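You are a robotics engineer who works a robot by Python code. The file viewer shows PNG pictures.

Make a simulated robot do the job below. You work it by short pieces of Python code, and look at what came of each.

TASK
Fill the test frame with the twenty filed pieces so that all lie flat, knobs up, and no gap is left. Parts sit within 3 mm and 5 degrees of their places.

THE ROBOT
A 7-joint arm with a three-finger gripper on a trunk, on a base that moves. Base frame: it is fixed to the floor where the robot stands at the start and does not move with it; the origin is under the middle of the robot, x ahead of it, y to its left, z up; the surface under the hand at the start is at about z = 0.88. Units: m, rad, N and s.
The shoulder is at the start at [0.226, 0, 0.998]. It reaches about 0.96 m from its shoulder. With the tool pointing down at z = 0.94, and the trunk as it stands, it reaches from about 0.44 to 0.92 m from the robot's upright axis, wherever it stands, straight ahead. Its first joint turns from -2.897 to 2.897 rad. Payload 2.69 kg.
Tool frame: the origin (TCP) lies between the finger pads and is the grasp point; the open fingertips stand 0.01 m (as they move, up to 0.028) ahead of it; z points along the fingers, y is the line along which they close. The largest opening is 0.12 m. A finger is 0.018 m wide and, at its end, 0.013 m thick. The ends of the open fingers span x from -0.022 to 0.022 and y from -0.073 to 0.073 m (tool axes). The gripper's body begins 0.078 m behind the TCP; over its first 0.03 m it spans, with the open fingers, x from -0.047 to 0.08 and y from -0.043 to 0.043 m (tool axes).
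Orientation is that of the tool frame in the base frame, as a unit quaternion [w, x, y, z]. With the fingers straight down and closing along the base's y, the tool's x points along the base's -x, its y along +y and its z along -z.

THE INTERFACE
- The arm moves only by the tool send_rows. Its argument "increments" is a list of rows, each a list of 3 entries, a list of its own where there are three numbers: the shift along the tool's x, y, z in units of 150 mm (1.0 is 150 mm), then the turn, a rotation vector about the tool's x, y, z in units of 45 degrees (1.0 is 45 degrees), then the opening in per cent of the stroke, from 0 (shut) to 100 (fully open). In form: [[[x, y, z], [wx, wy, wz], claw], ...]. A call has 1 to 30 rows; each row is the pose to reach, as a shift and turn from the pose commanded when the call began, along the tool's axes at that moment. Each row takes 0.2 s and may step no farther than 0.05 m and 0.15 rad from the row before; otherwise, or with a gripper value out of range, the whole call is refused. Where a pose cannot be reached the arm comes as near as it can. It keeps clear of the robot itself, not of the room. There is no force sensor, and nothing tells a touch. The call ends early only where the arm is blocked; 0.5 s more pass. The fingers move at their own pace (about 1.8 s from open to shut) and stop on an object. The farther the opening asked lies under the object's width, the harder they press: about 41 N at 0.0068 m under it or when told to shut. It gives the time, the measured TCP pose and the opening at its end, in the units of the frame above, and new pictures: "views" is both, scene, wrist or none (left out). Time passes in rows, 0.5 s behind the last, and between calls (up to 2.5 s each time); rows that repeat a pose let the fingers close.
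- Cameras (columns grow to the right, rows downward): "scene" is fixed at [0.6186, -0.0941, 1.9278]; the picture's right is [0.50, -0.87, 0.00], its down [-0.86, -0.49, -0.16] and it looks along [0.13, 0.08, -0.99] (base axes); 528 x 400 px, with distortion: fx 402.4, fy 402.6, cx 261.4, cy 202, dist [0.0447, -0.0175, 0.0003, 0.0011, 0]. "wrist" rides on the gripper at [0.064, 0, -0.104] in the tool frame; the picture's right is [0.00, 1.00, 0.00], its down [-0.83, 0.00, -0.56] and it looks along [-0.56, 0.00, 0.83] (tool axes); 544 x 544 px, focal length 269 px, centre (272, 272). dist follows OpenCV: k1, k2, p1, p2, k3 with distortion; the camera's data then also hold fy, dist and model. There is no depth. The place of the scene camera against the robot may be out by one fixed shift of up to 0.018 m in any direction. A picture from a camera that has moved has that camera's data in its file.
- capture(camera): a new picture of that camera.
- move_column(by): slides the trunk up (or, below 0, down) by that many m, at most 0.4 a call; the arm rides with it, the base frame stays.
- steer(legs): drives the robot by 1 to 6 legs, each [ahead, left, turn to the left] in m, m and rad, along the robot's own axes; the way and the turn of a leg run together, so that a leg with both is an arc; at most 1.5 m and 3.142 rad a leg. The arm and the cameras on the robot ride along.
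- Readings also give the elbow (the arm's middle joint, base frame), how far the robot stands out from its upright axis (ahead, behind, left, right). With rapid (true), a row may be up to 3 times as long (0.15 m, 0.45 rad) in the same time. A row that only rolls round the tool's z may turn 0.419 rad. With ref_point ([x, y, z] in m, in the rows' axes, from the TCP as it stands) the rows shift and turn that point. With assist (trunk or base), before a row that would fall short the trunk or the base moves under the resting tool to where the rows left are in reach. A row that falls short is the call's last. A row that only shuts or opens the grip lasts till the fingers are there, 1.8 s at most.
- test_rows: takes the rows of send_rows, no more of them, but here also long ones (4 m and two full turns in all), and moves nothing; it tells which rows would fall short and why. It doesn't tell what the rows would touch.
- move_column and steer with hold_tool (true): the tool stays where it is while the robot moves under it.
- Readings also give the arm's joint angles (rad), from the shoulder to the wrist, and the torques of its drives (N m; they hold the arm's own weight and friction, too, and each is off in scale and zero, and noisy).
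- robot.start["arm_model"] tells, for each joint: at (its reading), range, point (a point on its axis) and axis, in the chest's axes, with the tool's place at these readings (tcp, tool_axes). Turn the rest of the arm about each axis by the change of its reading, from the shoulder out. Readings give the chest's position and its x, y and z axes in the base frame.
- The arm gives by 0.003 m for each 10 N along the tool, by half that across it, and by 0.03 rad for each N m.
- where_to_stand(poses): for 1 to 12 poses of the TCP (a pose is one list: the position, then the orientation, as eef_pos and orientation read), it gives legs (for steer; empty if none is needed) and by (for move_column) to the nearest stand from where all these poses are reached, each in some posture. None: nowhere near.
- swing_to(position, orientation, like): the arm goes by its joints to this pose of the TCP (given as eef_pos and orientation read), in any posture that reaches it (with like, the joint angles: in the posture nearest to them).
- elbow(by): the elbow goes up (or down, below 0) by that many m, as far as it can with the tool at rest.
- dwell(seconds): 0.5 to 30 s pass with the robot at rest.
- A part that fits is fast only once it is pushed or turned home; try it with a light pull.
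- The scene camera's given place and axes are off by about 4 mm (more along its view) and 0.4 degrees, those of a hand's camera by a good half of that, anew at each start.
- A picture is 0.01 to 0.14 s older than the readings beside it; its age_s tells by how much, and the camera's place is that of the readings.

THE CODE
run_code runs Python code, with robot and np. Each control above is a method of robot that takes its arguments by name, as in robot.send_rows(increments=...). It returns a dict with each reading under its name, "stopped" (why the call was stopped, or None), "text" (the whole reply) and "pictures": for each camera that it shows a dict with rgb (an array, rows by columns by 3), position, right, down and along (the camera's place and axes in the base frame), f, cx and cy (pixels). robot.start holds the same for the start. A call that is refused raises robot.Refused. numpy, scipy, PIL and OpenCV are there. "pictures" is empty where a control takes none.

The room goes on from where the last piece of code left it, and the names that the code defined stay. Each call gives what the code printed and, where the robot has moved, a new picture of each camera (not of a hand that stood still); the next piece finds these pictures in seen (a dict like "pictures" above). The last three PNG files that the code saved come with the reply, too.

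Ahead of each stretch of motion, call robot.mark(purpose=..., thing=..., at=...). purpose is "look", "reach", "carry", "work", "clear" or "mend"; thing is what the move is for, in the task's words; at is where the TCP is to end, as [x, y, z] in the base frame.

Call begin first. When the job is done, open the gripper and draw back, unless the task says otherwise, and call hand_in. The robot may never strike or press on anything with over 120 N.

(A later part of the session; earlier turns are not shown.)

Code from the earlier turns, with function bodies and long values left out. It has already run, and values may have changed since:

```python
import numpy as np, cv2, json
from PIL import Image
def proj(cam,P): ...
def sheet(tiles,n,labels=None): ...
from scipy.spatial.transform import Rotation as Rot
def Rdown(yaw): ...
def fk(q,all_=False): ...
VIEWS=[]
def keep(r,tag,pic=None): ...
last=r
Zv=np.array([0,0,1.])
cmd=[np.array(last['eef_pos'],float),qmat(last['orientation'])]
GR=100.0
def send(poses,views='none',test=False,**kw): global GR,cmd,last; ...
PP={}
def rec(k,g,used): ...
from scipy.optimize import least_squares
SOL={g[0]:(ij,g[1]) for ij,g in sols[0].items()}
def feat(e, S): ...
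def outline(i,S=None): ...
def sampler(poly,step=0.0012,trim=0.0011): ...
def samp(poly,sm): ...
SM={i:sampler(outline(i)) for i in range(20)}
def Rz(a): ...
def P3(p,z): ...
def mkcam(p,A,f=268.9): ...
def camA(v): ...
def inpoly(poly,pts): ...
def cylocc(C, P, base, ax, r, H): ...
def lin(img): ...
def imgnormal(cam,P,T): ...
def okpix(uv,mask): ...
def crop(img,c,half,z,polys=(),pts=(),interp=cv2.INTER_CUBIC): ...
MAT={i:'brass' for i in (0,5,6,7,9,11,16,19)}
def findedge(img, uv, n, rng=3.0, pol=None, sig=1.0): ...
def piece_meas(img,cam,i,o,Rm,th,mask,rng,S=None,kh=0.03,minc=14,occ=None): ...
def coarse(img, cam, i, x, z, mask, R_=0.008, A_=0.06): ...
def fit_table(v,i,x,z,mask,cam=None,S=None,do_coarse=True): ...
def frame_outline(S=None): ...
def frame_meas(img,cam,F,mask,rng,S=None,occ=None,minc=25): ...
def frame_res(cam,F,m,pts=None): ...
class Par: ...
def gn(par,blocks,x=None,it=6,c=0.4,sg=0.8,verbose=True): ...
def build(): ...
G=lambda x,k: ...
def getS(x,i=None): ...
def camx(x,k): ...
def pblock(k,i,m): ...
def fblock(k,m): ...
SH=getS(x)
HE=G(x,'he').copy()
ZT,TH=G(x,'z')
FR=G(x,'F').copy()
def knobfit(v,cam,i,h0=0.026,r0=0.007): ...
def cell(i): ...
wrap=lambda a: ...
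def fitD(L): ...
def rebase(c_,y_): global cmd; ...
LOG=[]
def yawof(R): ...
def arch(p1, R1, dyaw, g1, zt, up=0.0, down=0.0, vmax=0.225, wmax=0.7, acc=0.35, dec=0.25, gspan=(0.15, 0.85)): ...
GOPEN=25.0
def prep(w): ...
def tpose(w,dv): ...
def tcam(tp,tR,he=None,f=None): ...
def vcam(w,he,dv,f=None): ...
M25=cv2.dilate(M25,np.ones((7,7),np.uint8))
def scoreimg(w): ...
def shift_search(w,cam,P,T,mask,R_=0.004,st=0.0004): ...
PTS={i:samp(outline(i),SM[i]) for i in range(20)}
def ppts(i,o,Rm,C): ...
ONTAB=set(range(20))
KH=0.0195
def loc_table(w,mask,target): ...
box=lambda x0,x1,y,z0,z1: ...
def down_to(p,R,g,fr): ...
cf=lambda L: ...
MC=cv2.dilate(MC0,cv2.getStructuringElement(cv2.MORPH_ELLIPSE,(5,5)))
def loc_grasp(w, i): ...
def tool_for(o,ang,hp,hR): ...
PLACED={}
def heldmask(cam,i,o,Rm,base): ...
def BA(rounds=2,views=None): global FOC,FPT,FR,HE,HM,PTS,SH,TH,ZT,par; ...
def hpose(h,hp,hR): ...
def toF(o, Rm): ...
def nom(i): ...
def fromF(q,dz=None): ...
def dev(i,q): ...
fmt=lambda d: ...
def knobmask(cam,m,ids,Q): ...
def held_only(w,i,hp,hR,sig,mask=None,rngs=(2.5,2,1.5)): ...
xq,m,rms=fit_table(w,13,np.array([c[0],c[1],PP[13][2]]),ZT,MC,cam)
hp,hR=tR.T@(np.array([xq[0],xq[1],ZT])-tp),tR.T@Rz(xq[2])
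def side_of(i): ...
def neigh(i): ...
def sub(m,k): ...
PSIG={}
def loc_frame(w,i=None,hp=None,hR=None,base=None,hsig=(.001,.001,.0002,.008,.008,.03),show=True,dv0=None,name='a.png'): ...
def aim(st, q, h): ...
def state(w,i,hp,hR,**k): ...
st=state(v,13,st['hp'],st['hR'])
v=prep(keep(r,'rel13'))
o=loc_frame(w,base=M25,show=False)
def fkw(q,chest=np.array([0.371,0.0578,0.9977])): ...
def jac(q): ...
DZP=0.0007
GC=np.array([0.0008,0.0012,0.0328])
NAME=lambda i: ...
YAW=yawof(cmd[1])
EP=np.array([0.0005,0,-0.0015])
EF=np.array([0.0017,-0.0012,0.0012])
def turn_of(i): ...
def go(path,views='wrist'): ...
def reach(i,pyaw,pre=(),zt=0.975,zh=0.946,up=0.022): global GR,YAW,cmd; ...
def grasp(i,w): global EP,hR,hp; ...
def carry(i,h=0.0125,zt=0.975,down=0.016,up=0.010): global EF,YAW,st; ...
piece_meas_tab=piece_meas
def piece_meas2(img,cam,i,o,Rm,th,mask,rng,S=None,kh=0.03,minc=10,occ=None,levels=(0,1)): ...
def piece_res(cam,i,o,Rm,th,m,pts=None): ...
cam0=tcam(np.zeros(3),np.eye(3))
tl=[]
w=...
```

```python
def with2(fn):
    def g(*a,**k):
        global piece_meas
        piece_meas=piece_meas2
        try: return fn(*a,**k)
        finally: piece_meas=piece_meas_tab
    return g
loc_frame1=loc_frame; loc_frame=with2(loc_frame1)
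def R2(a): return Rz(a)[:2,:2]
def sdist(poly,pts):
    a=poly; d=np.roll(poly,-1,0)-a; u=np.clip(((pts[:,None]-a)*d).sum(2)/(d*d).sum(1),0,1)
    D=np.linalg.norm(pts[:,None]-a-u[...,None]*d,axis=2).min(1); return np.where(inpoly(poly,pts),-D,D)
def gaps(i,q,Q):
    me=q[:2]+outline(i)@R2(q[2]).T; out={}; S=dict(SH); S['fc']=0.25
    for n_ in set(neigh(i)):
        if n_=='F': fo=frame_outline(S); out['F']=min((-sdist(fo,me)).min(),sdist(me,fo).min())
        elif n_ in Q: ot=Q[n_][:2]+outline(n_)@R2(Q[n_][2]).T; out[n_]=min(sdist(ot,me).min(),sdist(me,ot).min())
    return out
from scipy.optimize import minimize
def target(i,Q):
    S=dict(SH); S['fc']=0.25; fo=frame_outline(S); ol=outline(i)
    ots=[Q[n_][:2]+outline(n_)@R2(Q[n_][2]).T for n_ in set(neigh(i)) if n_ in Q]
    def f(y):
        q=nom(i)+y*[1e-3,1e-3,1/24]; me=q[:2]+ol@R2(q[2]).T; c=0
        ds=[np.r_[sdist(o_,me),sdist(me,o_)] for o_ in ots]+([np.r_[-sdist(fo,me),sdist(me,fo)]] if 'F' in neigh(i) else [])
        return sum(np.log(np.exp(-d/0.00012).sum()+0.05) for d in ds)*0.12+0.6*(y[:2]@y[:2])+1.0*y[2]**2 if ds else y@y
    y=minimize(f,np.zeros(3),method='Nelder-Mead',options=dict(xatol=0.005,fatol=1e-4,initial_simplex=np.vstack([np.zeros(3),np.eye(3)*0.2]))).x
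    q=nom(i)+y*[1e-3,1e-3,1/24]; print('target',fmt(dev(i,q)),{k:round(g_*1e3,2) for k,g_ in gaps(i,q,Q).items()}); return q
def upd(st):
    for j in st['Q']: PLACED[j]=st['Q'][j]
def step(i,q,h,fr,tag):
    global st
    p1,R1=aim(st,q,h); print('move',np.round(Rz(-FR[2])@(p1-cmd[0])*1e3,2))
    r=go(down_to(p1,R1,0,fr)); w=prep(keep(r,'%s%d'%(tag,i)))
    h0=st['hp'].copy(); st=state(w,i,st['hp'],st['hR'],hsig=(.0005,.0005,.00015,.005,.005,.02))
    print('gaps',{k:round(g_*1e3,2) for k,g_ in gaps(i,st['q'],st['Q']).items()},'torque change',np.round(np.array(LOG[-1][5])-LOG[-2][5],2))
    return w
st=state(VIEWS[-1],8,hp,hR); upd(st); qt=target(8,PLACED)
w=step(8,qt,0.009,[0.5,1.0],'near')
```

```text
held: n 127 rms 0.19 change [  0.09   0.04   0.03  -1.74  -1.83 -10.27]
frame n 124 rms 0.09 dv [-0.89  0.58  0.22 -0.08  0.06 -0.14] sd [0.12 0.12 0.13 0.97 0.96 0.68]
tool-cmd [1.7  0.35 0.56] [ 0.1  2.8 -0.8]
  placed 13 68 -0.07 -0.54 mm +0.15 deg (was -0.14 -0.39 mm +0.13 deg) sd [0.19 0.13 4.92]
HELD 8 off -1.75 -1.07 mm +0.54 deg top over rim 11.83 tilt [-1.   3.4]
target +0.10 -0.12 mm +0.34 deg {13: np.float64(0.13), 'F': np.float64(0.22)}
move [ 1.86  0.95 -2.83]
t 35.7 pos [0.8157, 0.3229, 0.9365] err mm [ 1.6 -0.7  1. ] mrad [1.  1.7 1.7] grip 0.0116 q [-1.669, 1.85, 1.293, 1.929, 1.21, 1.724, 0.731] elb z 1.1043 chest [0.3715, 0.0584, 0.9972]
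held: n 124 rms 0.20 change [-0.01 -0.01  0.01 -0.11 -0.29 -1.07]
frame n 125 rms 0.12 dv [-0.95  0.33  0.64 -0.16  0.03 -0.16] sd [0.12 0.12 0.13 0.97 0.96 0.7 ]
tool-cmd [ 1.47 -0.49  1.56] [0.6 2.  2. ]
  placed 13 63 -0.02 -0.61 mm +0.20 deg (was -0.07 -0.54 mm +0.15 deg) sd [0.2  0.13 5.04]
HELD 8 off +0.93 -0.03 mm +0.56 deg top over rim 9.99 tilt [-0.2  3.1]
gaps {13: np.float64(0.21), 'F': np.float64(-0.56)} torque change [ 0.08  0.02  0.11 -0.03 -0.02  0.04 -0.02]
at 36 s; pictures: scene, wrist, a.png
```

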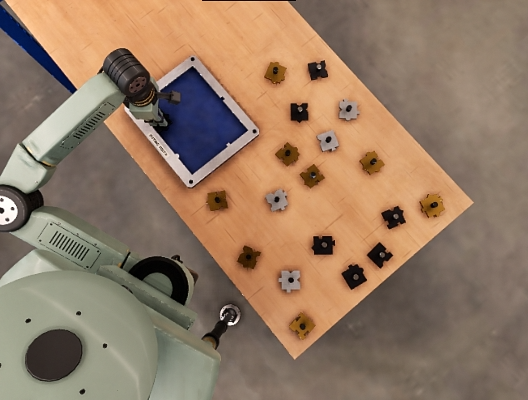

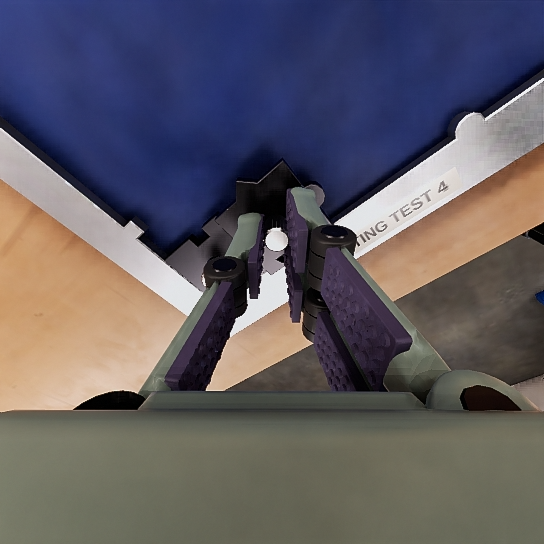

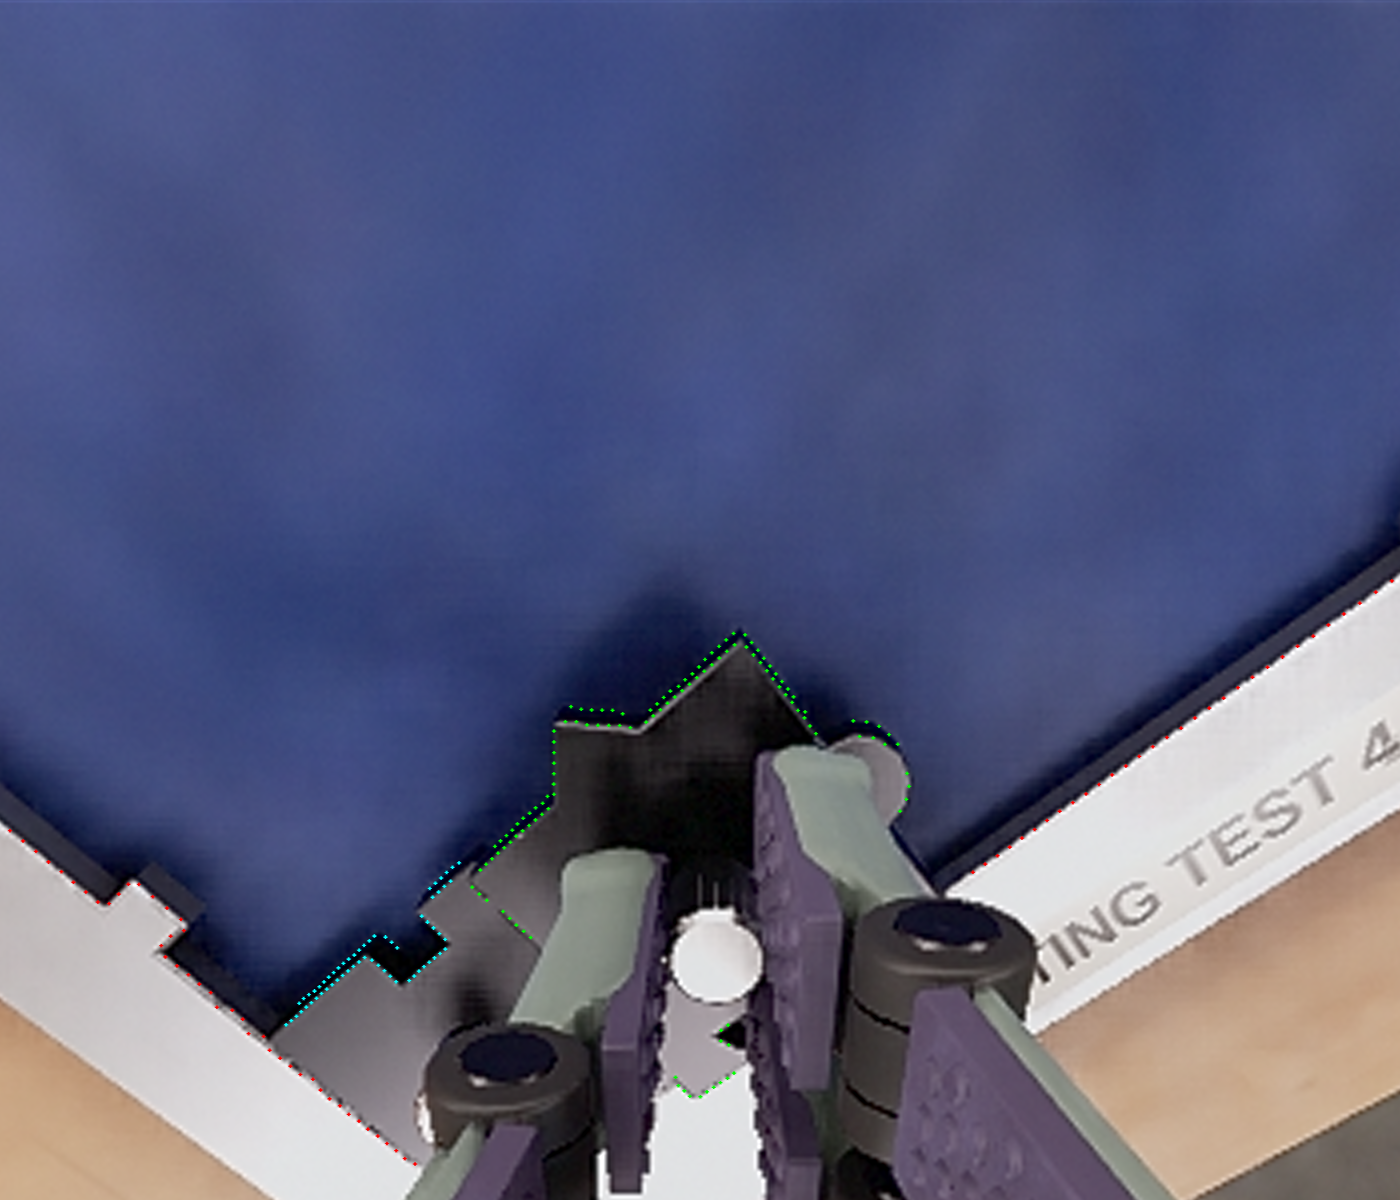

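```python
w=step(8,qt,0.0045,[0.15,0.4,0.7,1.0],'in')
```

```text
move [-0.83 -0.09 -5.49]
t 36.9 pos [0.8149, 0.3248, 0.9318] err mm [0.6 0.4 1.8] mrad [-1.7  1.  -5.1] grip 0.0116 q [-1.67, 1.84, 1.3, 1.934, 1.218, 1.717, 0.742] elb z 1.1038 chest [0.3715, 0.0584, 0.9972]
held: n 122 rms 0.19 change [ 0.01  0.02  0.01 -0.26  0.01 -0.6 ]
frame n 121 rms 0.14 dv [-0.43 -0.22  0.47  0.05 -0.17  0.66] sd [0.12 0.12 0.12 0.97 0.96 0.7 ]
tool-cmd [ 1.19 -0.2   1.82] [-1.5  1.3 -3.9]
  placed 13 63 -0.07 -0.45 mm +0.16 deg (was -0.07 -0.54 mm +0.15 deg) sd [0.19 0.13 4.85]
HELD 8 off -0.00 -0.45 mm +0.04 deg top over rim 4.75 tilt [-2.1  1.9]
gaps {13: np.float64(0.24), 'F': np.float64(0.02)} torque change [-0.87 -0.02  0.52 -0.03  0.12  0.52  0.08]
at 37 s; pictures: scene, wrist, a.png
```

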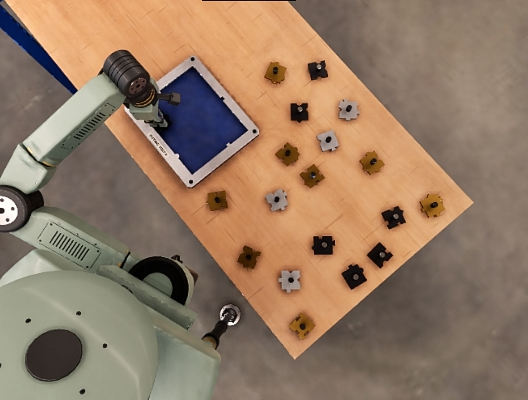

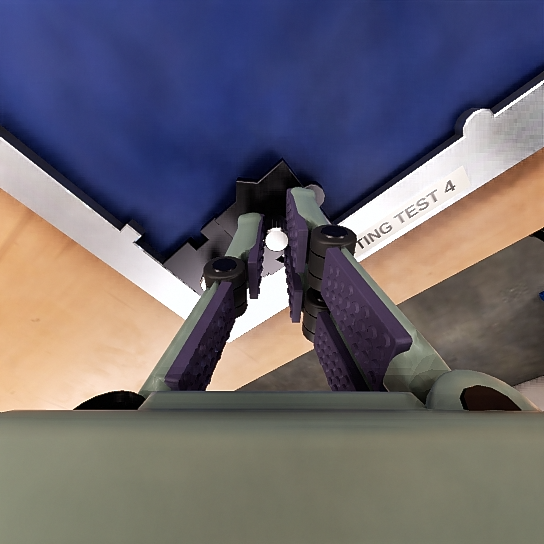

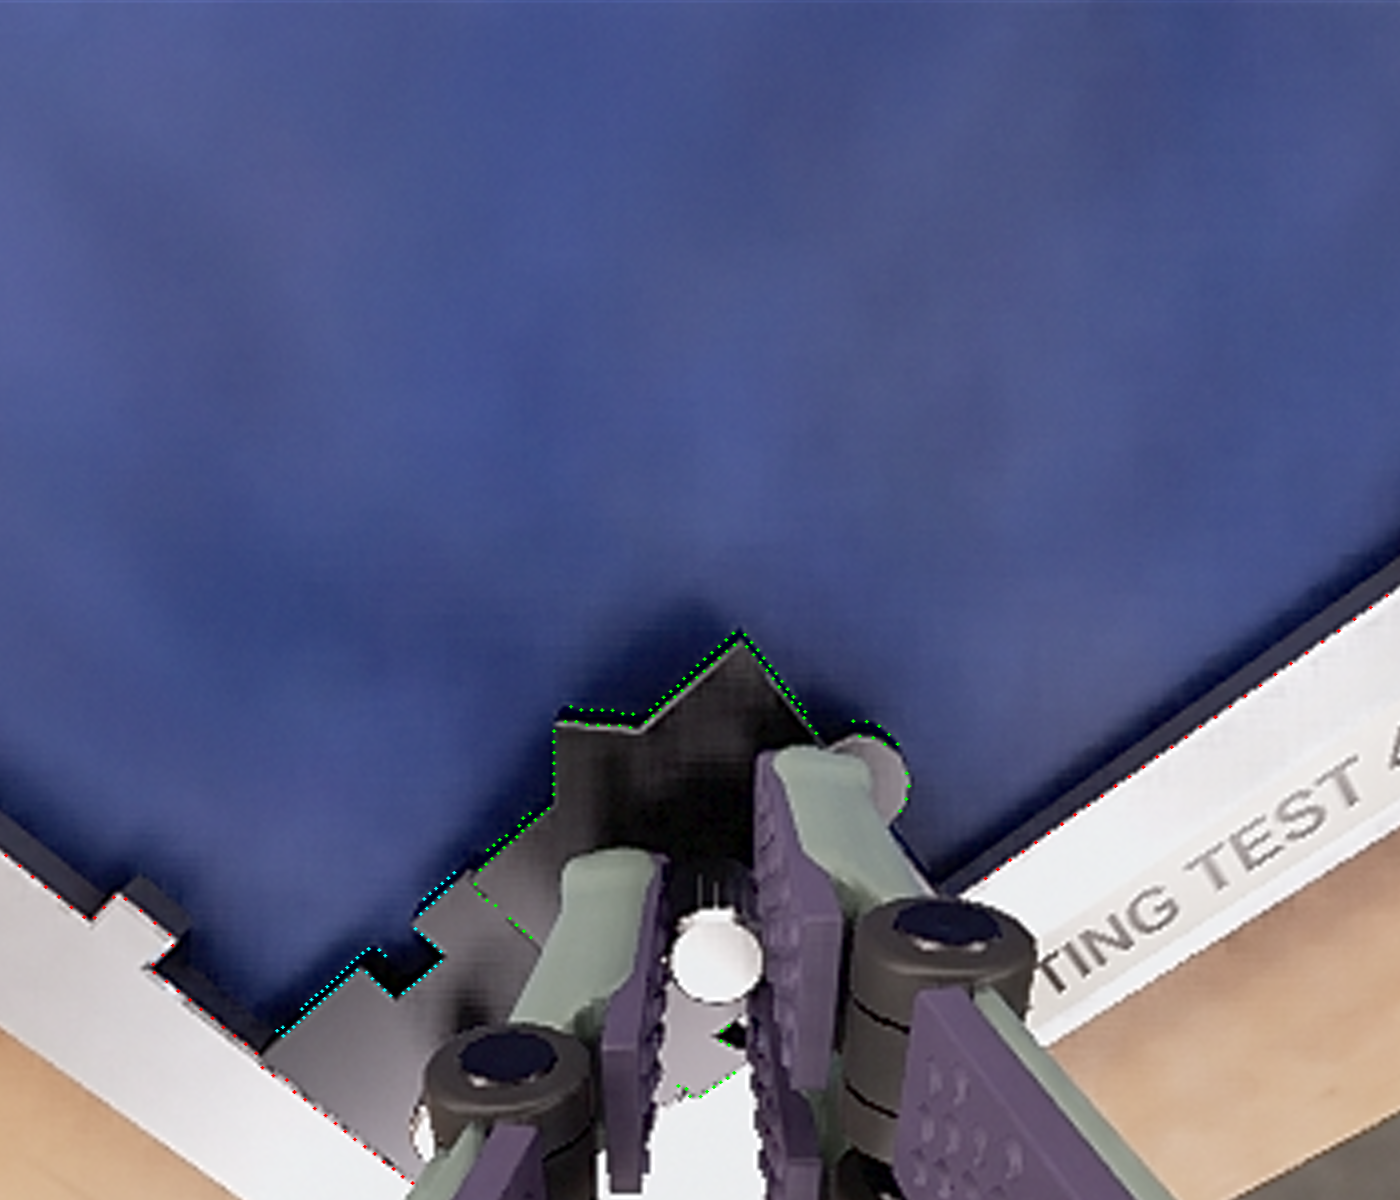

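```python
def setdown(i,q,h=0.0002,gain=1.0):
    global st
    p1,R1=aim(st,st['q']+gain*np.r_[(q-st['q'])[:2],wrap(q[2]-st['q'][2])],h); print('move',np.round(Rz(-FR[2])@(p1-cmd[0])*1e3,2))
    r=go(down_to(p1,R1,0,[0.6,1.0])+[(p1,R1,GOPEN)]); w=prep(keep(r,'rel%d'%i))
    PLACED[i]=(q+st['q']+[0,0,wrap(q[2]-st['q'][2])-(q[2]-st['q'][2])])/2; PLACED[i][2]=nom(i)[2]+wrap(st['q'][2]-nom(i)[2]); PSIG[i]=[.001,.001,.02]
    o=loc_frame(w,base=M25); upd(o); PSIG[i]=[.0003,.0003,.008]; w['Q']=o['Q']
    print('torque change',np.round(np.array(LOG[-1][5])-LOG[-3][5],2))
    return w,o
w,o=setdown(8,nom(8)+[0,-0.0001,0.001])
def zfit(w,j,base):
    cam=vcam(w,HE,w['dv']); y=np.r_[PLACED[j],DZP]
    for rng in (2,1.5):
        m=piece_meas2(w['img'],cam,j,*fromF(y[:3],y[3]),TH,w['mask'],rng,kh=0.001)
        f=least_squares(lambda y:piece_res(cam,j,*fromF(y[:3],y[3]),TH,m,PTS[j][0]),y,loss='soft_l1',f_scale=.3,x_scale=[1e-3,1e-3,.03,1e-3]); y=f.x
    print(j,fmt(dev(j,y[:3])),'z %.2f'%(y[3]*1e3),len(m['ids']))
zfit(w,8,M25)
```

```text
move [ 0.    0.35 -4.55]
t 38.0 pos [0.8145, 0.3232, 0.928] err mm [-0.2 -1.   2.5] mrad [-1.7  1.  -5.5] grip 0.03 q [-1.674, 1.834, 1.307, 1.943, 1.225, 1.712, 0.74] elb z 1.1012 chest [0.3714, 0.0584, 0.9973]
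frame n 132 rms 0.15 dv [-0.76  1.   -0.52 -0.   -0.02  0.14] sd [0.12 0.11 0.12 0.96 0.95 0.71]
tool-cmd [ 0.15 -0.24  1.61] [-1.2  0.1 -4.6]
  placed 13 47 -0.07 -0.39 mm +0.14 deg (was -0.07 -0.54 mm +0.15 deg) sd [0.22 0.14 5.26]
  placed 8 80 -0.33 -0.26 mm -0.01 deg (was -0.00 -0.27 mm +0.04 deg) sd [0.16 0.13 5.58]
torque change [ 0.49  0.42  0.4  -0.17 -0.1   0.09  0.05]
8 -0.13 -0.25 mm +0.31 deg z 1.33 114
at 38 s; pictures: scene, wrist, a.png
```

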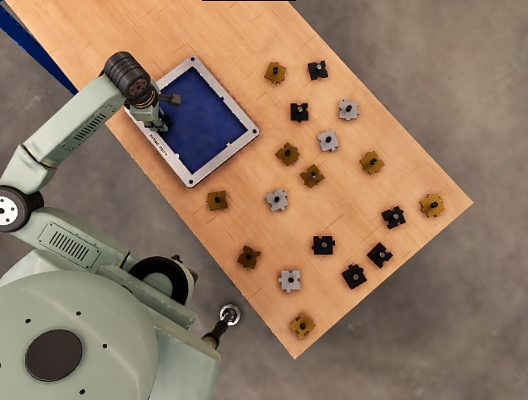

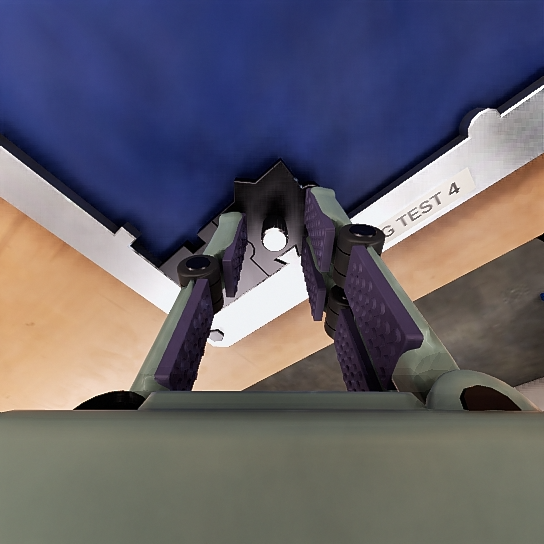

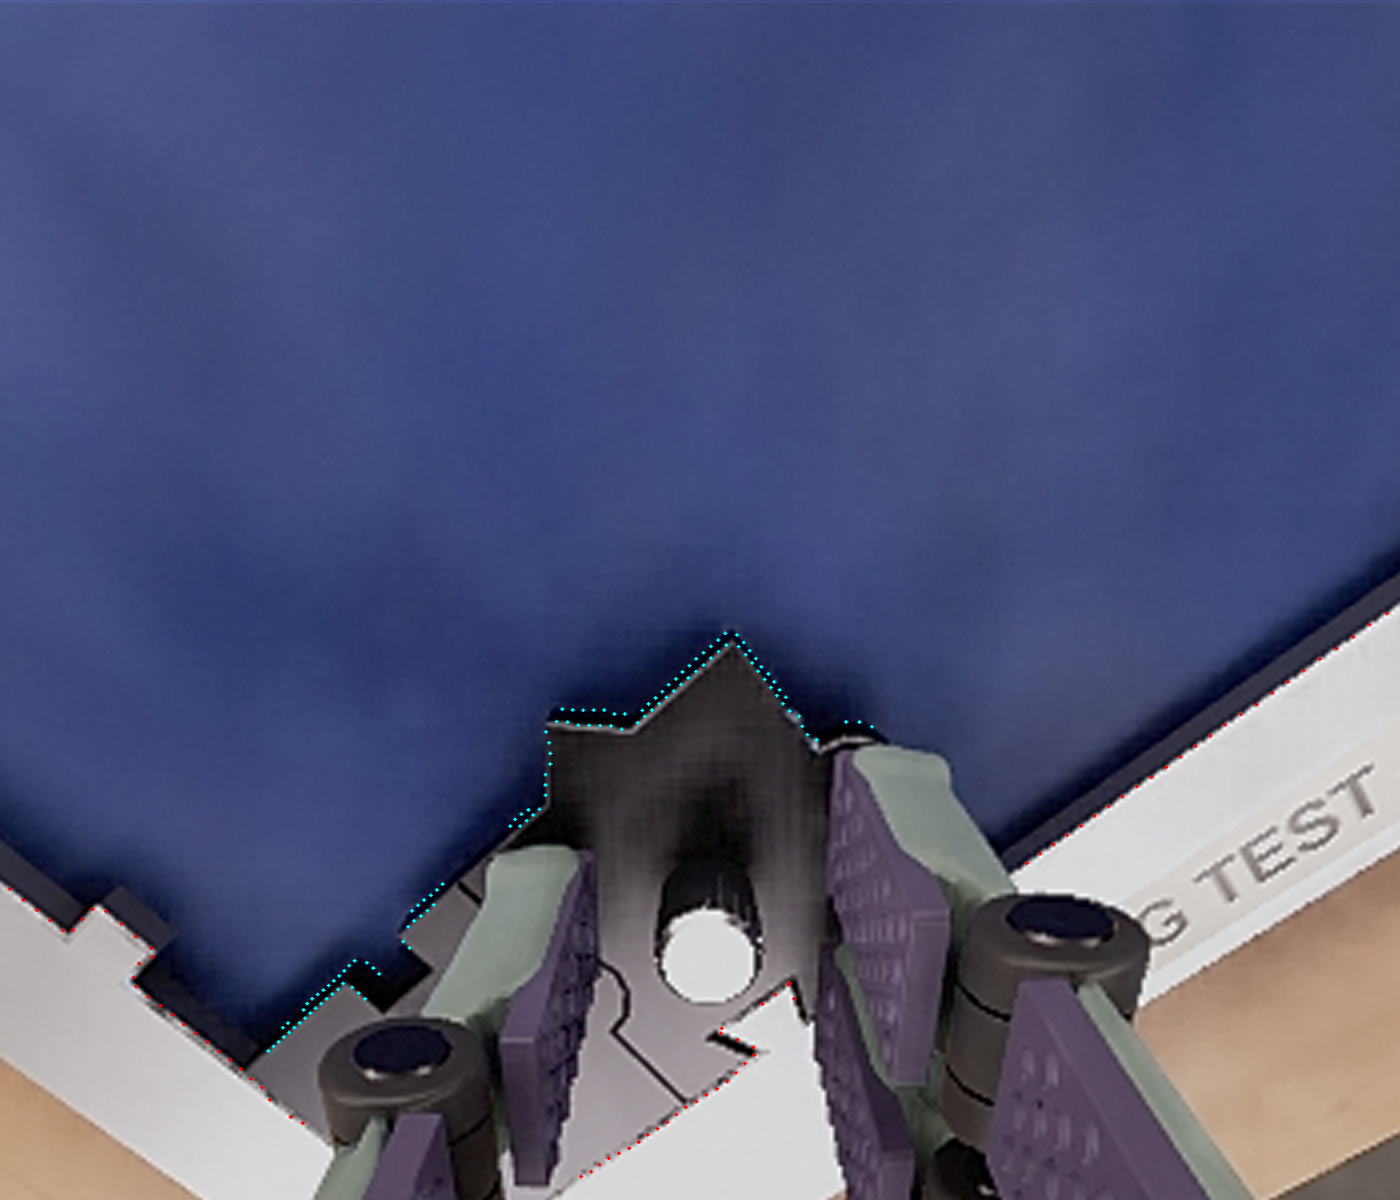

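```python
DZP=0.001; GC=np.array([0.0003,0.0012,0.0328])
def pick_yaw(i,lo=1.6,hi=2.6):
    c=np.linspace(lo,hi,21); cost=np.maximum(0,np.abs(c-turn_of(i)-YAW)-1.0)+0.5*(c-(lo+hi)/2)**2
    return c[cost.argmin()]
def fetch(i,lo=1.6,hi=2.6,zt=0.975,zh=0.946):
    global qt
    w=reach(i,pick_yaw(i,lo,hi),zt=zt,zh=zh); w=grasp(i,w); w=carry(i,h=0.0122,zt=zt); upd(st); qt=target(i,PLACED)
    return step(i,qt,0.009,[0.5,1.0],'near')
w=fetch(2)
```

```text
reach 2 rows 14 yaw 2.09 -> 1.43
t 41.2 pos [1.0319, 0.012, 0.9444] err mm [-1.4 -0.9 -1.6] mrad [ 2.8 -0.2  1.2] grip 0.03 q [-0.66, 1.904, 1.473, 1.417, 1.255, 1.716, 0.922] elb z 1.1186 chest [0.3714, 0.0585, 0.9973]
rms 0.1704567772984031 step 0.005095539029957877
used [(0, 62), (1, 125), (2, 101), (3, 70), (4, 36), (5, 130)] dv [-0.28 -0.11 -0.24 -0.64  0.93 -0.04] target shift [-0.18 -0.04 -0.41]
tool-cmd [-0.5 -1.5 -1.1] to go [  0.4   1.6 -26.5]
t 43.1 pos [1.0333, 0.0136, 0.9191] err mm [-0.3 -0.9 -0.8] mrad [ 2.8 -0.2  1.2] grip 0.0116 q [-0.672, 1.871, 1.497, 1.45, 1.281, 1.679, 0.913] elb z 1.106 chest [0.3715, 0.0584, 0.9973]
rms 0.1588555492203435 step 0.0032291510118792333
used [(0, 60), (1, 121), (3, 37), (4, 21), (5, 91), (2, 83)] dv [-0.55 -0.   -0.2  -0.23  0.7  -0.36] moved [ 0.26  0.2  -4.73] in hand [ 0.33  1.14 33.81] tool-cmd [-0.11 -1.22 -0.46] [2.6 0.7 1.5]
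[-0.77, 20.22, -10.12, -2.01, 0.11, -0.06, 0.08]
carry rows 14
t 46.4 pos [0.7988, 0.2784, 0.9394] err mm [ 1.5 -1.1  0.7] mrad [ 4.7  4.2 -2.9] grip 0.0116 q [-1.679, 1.862, 1.246, 2.054, 1.162, 1.714, 0.588] elb z 1.1104 chest [0.3715, 0.0585, 0.9967]
held: n 124 rms 0.16 change [ -0.01   0.09   0.05  -1.69  -1.77 -29.31]
frame n 136 rms 0.15 dv [-0.47  0.32 -0.7  -0.05 -0.02  0.59] sd [0.12 0.11 0.08 0.92 0.93 0.7 ]
tool-cmd [ 2.15 -0.5   0.87] [ 4.2  3.7 -0.7]
  placed 13 68 -0.06 -0.34 mm +0.09 deg (was -0.07 -0.39 mm +0.14 deg) sd [0.21 0.14 5.  ]
  placed 8 58 -0.12 -0.31 mm +0.08 deg (was -0.33 -0.26 mm -0.01 deg) sd [0.19 0.13 5.06]
HELD 2 off -0.14 +0.27 mm +1.64 deg top over rim 12.14 tilt [1.7 4.8]
[-0.76, 13.57, -9.57, -3.12, 0.14, -0.2, 0.11]
target +0.22 -0.04 mm +0.26 deg {8: np.float64(0.23), 'F': np.float64(0.34)}
move [ 0.37 -0.28 -3.14]
t 47.3 pos [0.7973, 0.2786, 0.9375] err mm [ 0.4 -0.6  2. ] mrad [ 5.5  1.4 -2.2] grip 0.0116 q [-1.682, 1.854, 1.246, 2.059, 1.169, 1.714, 0.614] elb z 1.1104 chest [0.3715, 0.0584, 0.9967]
held: n 117 rms 0.16 change [-0.01 -0.02  0.02 -0.39 -0.13 -1.  ]
frame n 130 rms 0.11 dv [-0.53  0.87 -0.59 -0.23  0.29 -0.2 ] sd [0.11 0.1  0.08 0.91 0.93 0.67]
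tool-cmd [1.07 0.28 1.16] [ 4.6  2.  -2.6]
  placed 13 71 -0.02 -0.43 mm +0.08 deg (was -0.06 -0.34 mm +0.09 deg) sd [0.21 0.14 4.96]
  placed 8 62 +0.06 -0.39 mm +0.20 deg (was -0.12 -0.31 mm +0.08 deg) sd [0.19 0.12 4.8 ]
HELD 2 off -0.19 -1.27 mm +0.21 deg top over rim 9.27 tilt [2.5 3.6]
gaps {8: np.float64(-0.77), 'F': np.float64(-0.87)} torque change [ 0.85  1.15 -0.17 -0.21 -0.19  0.2   0.  ]
at 47 s; pictures: scene, wrist, a.png
```

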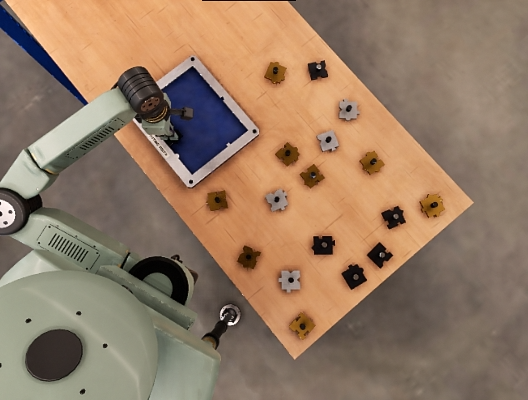

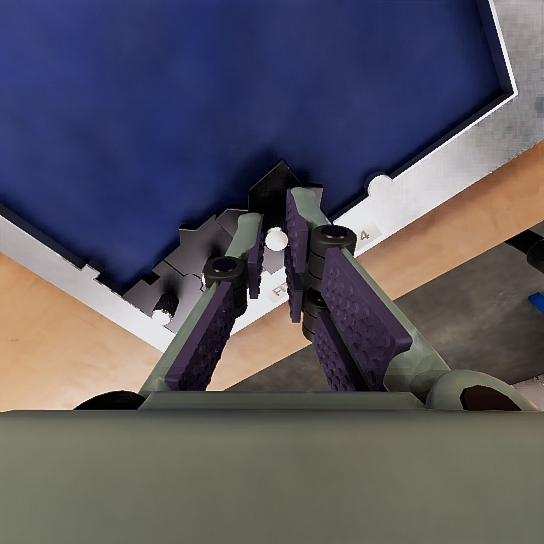

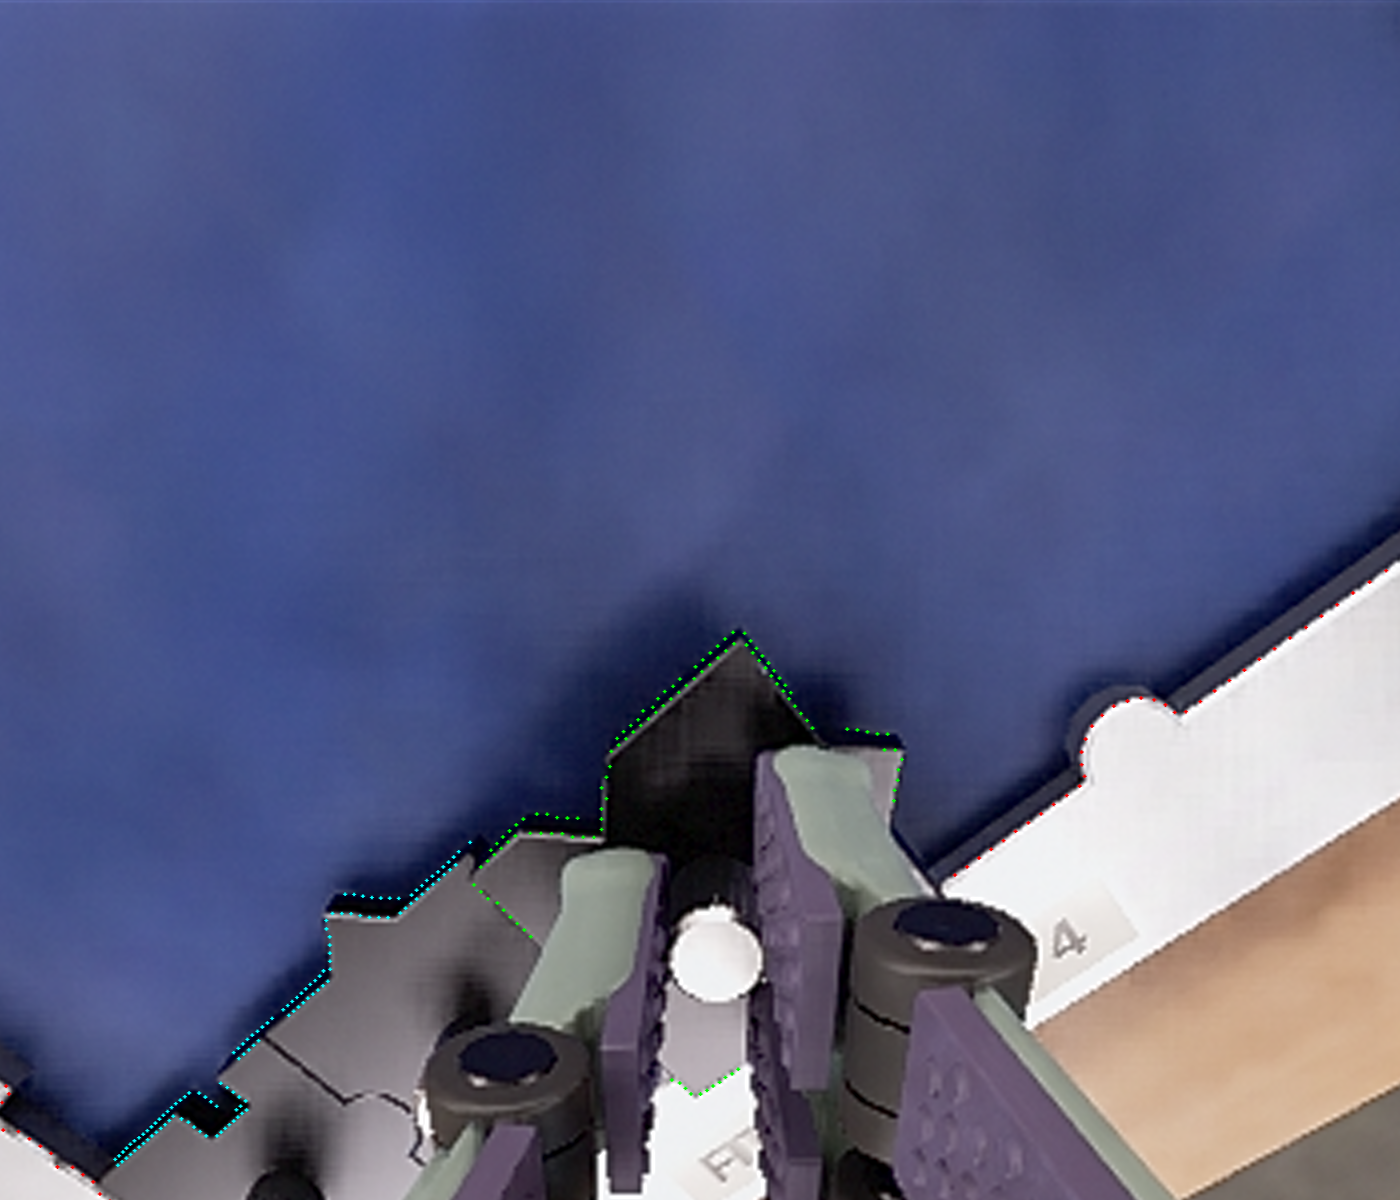

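```python
def off(): d=st['q']-qt; d[2]=wrap(d[2]); return np.hypot(d[0],d[1])+abs(d[2])*0.012
w=step(2,qt,0.0087,[1.0],'near')
if off()<0.0008:
    w=step(2,qt,0.0045,[0.15,0.4,0.7,1.0],'in')
```

```text
move [ 0.41  1.23 -0.57]
t 47.7 pos [0.7991, 0.2786, 0.9367] err mm [1.2 0.2 1.7] mrad [ 5.5  1.4 -3. ] grip 0.0116 q [-1.679, 1.854, 1.248, 2.059, 1.169, 1.714, 0.611] elb z 1.1101 chest [0.3715, 0.0584, 0.9967]
held: n 120 rms 0.17 change [ 0.    0.03  0.03 -0.21 -0.04 -0.36]
frame n 130 rms 0.11 dv [-1.19  0.94 -0.25 -0.2   0.23 -0.26] sd [0.12 0.1  0.08 0.91 0.93 0.68]
tool-cmd [0.79 0.39 1.36] [ 4.4  2.9 -3.2]
  placed 13 71 -0.03 -0.45 mm +0.07 deg (was -0.06 -0.34 mm +0.09 deg) sd [0.21 0.14 4.85]
  placed 8 59 +0.03 -0.42 mm +0.18 deg (was -0.12 -0.31 mm +0.08 deg) sd [0.19 0.12 4.78]
HELD 2 off +0.26 -0.38 mm +0.24 deg top over rim 8.88 tilt [1.8 4.6]
gaps {8: np.float64(0.2), 'F': np.float64(0.0)} torque change [-0.13 -0.02  0.29  0.33  0.17 -0.17 -0.06]
move [-0.04  0.34 -4.38]
t 48.7 pos [0.7989, 0.2784, 0.9328] err mm [0.7 0.1 2.2] mrad [ 5.5  1.4 -3.2] grip 0.0116 q [-1.679, 1.848, 1.257, 2.066, 1.178, 1.707, 0.609] elb z 1.1066 chest [0.3715, 0.0585, 0.9967]
held: n 120 rms 0.13 change [ 0.   -0.03  0.01  0.18  0.22 -0.16]
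frame n 125 rms 0.11 dv [-0.85  0.32 -0.46 -0.39  0.35 -0.12] sd [0.11 0.1  0.08 0.9  0.92 0.68]
tool-cmd [0.51 0.58 1.23] [ 4.6  1.9 -3.7]
  placed 13 70 +0.02 -0.47 mm +0.01 deg (was -0.06 -0.34 mm +0.09 deg) sd [0.2  0.14 4.85]
  placed 8 60 +0.09 -0.43 mm +0.17 deg (was -0.12 -0.31 mm +0.08 deg) sd [0.19 0.12 4.83]
HELD 2 off +0.09 -0.32 mm +0.24 deg top over rim 4.36 tilt [2.4 3.5]
gaps {8: np.float64(0.25), 'F': np.float64(0.07)} torque change [-0.28 -0.74 -0.26 -0.05  0.01 -0.01  0.  ]
at 49 s; pictures: scene, wrist, a.png
```

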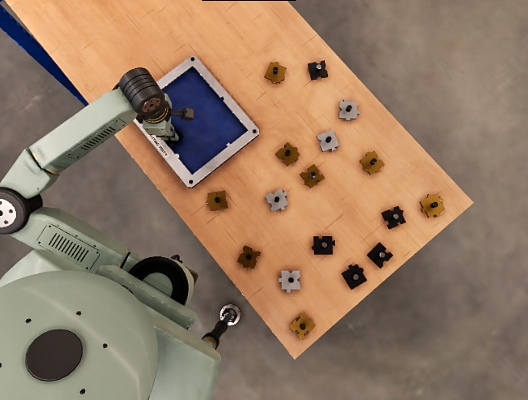

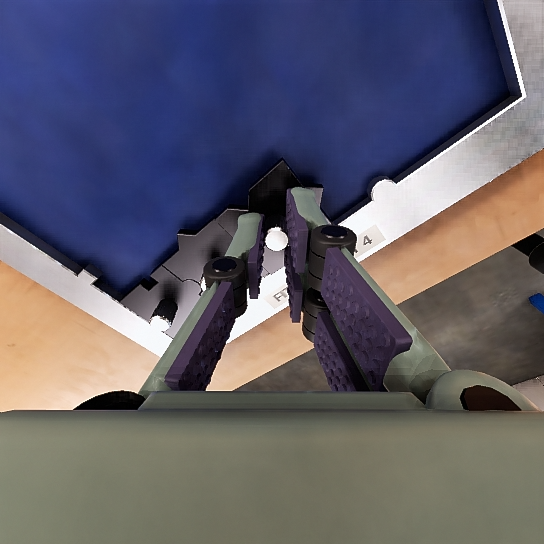

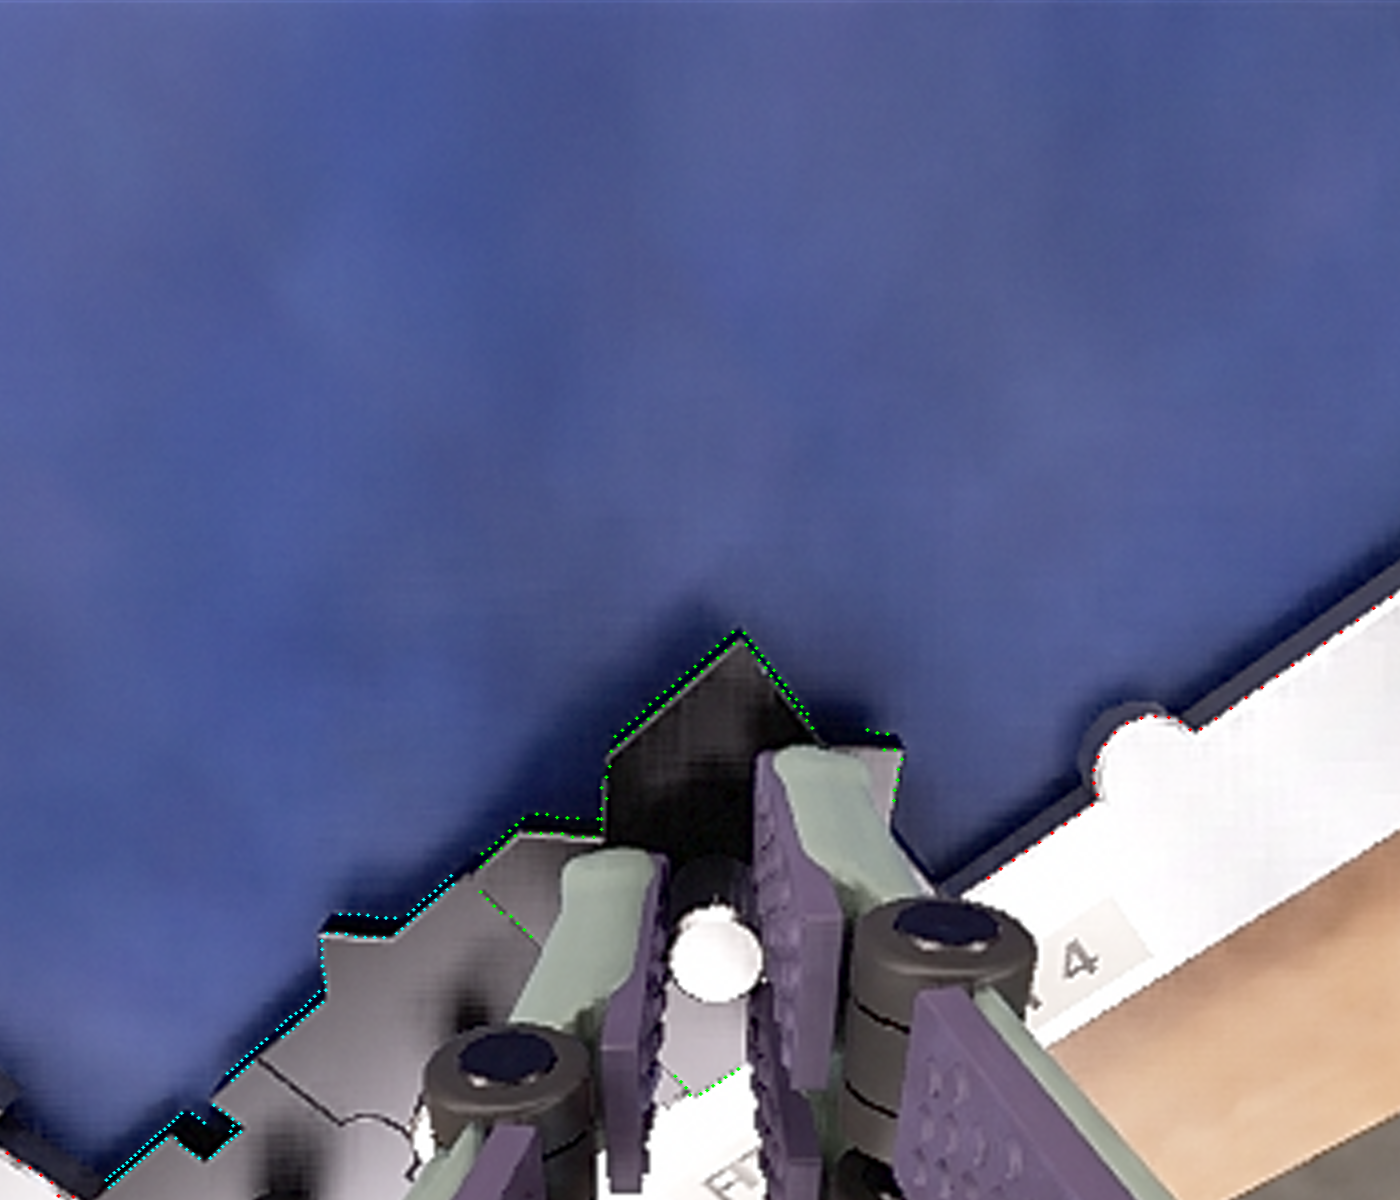

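```python
w,o=setdown(2,nom(2)+[0,-0.0001,0.001],h=0.0005)
EF=np.array([0.0010,0.0,0.0013])
def carry(i,h=0.0108,zt=0.975,down=0.013,up=0.010):
    global YAW,st,EF
    o,Rm=fromF(nom(i),h); hpe=np.r_[(GC[:2]+hp[:2])/2,hp[2]]
    p1,R1=tool_for(o,FR[2]+nom(i)[2],hp,hR); R1=Rdown(yawof(R1)); p1=o-R1@hpe-EF
    dy=wrap(yawof(R1)-yawof(cmd[1])-turn_of(i))+turn_of(i)
    path=arch(p1+0.005*Zv,R1,dy,0,zt,up=up,down=down)+[(p1+0.002*Zv,R1,0),(p1,R1,0)]; print('carry rows',len(path))
    robot.mark(purpose='carry',thing=NAME(i),at=[float(p1[0]),float(p1[1]),float(p1[2]-h+DZP)])
    r=go(path); ONTAB.discard(i); YAW+=dy
    w=prep(keep(r,'above%d'%i)); st=state(w,i,hp,hR); EF=0.5*EF+0.5*(st['tp']-cmd[0]); print(r['joint torques'])
    return w
def fetch(i,lo=1.6,hi=2.6,zt=0.975,zh=0.946):
    global qt
    w=reach(i,pick_yaw(i,lo,hi),zt=zt,zh=zh); w=grasp(i,w); w=carry(i,zt=zt); upd(st); qt=target(i,PLACED)
    return w
def align(i,tol=0.0007,n=3):
    for k in range(n):
        if off()<tol and st['h']<0.0112: return True
        step(i,qt,0.009 if k==0 else 0.0087,[0.5,1.0] if st['h']>0.0105 else [1.0],'near')
    return off()<tol
w=fetch(10)
print('aligned',align(10))
```

```text
move [-0.09  0.22 -3.86]
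t 49.8 pos [0.7974, 0.278, 0.928] err mm [-1.1 -0.3  1.3] mrad [ 5.5  1.4 -0.1] grip 0.0297 q [-1.679, 1.843, 1.264, 2.072, 1.185, 1.702, 0.609] elb z 1.1048 chest [0.3714, 0.0584, 0.9967]
frame n 139 rms 0.17 dv [-0.41  0.7  -0.27 -0.48  0.28 -0.69] sd [0.11 0.1  0.08 0.9  0.93 0.68]
tool-cmd [0.55 0.59 0.94] [ 4.3  2.8 -0.5]
  placed 13 70 -0.02 -0.42 mm -0.00 deg (was -0.06 -0.34 mm +0.09 deg) sd [0.2  0.14 4.91]
  placed 8 56 +0.04 -0.38 mm +0.22 deg (was -0.12 -0.31 mm +0.08 deg) sd [0.19 0.13 5.06]
  placed 2 69 -0.07 +0.06 mm +0.76 deg (was +0.04 -0.21 mm +0.24 deg) sd [0.18 0.14 7.41]
torque change [-0.32 -0.36  0.21  0.07 -0.08  0.08  0.05]
reach 10 rows 13 yaw 2.11 -> 1.82
t 52.9 pos [0.789, -0.0541, 0.9455] err mm [ 0.4 -1.7 -0.5] mrad [ 1.6 -1.2  1. ] grip 0.0297 q [-0.885, 1.934, 1.18, 2.218, 1.047, 1.644, -0.106] elb z 1.1391 chest [0.37, 0.0581, 1.0002]
rms 0.23890961024912521 step 0.0031865885219334537
used [(5, 154), (7, 129), (10, 124), (16, 99)] dv [-1.34  1.21  0.3  -0.52  0.46  0.16] target shift [-0.08 -0.07 -1.01]
tool-cmd [ 0.2 -0.5  0. ] to go [ -0.5  -0.3 -27.6]
t 54.9 pos [0.7869, -0.0527, 0.9194] err mm [-1.2 -0.   0.6] mrad [ 0.   0.  -1.8] grip 0.0122 q [-0.887, 1.906, 1.236, 2.262, 1.101, 1.602, -0.117] elb z 1.1281 chest [0.37, 0.0581, 1.0002]
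rms 0.18612114067620636 step 0.0005322150474501943
used [(5, 109), (7, 79), (16, 73), (10, 91)] dv [-0.5   1.1  -0.66 -0.27  0.49 -0.21] moved [ -0.42   0.23 -26.47] in hand [ 0.67  0.94 33.49] tool-cmd [-0.42  0.13  0.32] [ 0.6  0.6 -1.8]
[-0.29, 12.4, -8.42, -3.67, 0.1, -0.14, 0.04]
carry rows 14
t 58.0 pos [0.7809, 0.2348, 0.9374] err mm [0.  0.6 0.9] mrad [5.4 1.5 2. ] grip 0.0116 q [-1.66, 1.819, 1.183, 2.176, 1.145, 1.735, 0.419] elb z 1.0976 chest [0.3701, 0.0581, 1.0]
held: n 90 rms 0.13 change [ -0.27   0.24  -0.09   2.76   0.24 -16.61]
frame n 150 rms 0.23 dv [-0.01  0.49 -0.24 -0.89  0.22 -0.73] sd [0.12 0.08 0.13 0.92 0.93 0.69]
tool-cmd [0.55 1.3  0.41] [4.9 0.3 0.9]
  placed 13 66 +0.01 -0.29 mm -0.02 deg (was -0.02 -0.42 mm -0.00 deg) sd [0.22 0.14 5.28]
  placed 8 62 +0.16 -0.30 mm +0.19 deg (was +0.04 -0.38 mm +0.22 deg) sd [0.21 0.13 4.83]
  placed 2 63 +0.13 +0.05 mm +0.55 deg (was -0.07 +0.06 mm +0.76 deg) sd [0.2  0.12 4.59]
HELD 10 off -1.17 -1.08 mm +1.00 deg top over rim 9.99 tilt [ 6.4 -0.7]
[0.06, 12.98, -9.13, -3.22, 0.08, -0.16, 0.08]
target +0.13 +0.23 mm +0.01 deg {2: np.float64(0.25), 'F': np.float64(0.21)}
move [ 1.31  1.32 -0.99]
t 58.7 pos [0.7814, 0.2315, 0.9363] err mm [-0.3 -1.   0.8] mrad [ 6.2 -1.2 -1.3] grip 0.0116 q [-1.653, 1.817, 1.183, 2.178, 1.147, 1.737, 0.429] elb z 1.1004 chest [0.3701, 0.0581, 1.0]
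held: n 90 rms 0.10 change [-0.   -0.01 -0.04  0.49  0.14 -0.25]
frame n 146 rms 0.31 dv [-0.39  1.77 -0.08 -0.57  0.11 -0.22] sd [0.12 0.08 0.14 0.92 0.93 0.69]
tool-cmd [0.88 1.12 0.75] [ 4.9 -0.2 -0.6]
  placed 13 63 +0.04 -0.12 mm -0.06 deg (was +0.01 -0.29 mm -0.02 deg) sd [0.23 0.14 5.46]
  placed 8 62 +0.24 -0.19 mm +0.18 deg (was +0.16 -0.30 mm +0.19 deg) sd [0.21 0.13 4.92]
  placed 2 55 +0.25 +0.10 mm +0.42 deg (was +0.13 +0.05 mm +0.55 deg) sd [0.2  0.12 4.94]
HELD 10 off +0.17 +0.62 mm -0.07 deg top over rim 9.38 tilt [ 6.8 -1.7]
gaps {2: np.float64(0.04), 'F': np.float64(0.26)} torque change [-0.86 -0.3  -0.27  0.16 -0.02 -0.06 -0.07]
aligned True
at 59 s; pictures: scene, wrist, a.png
```

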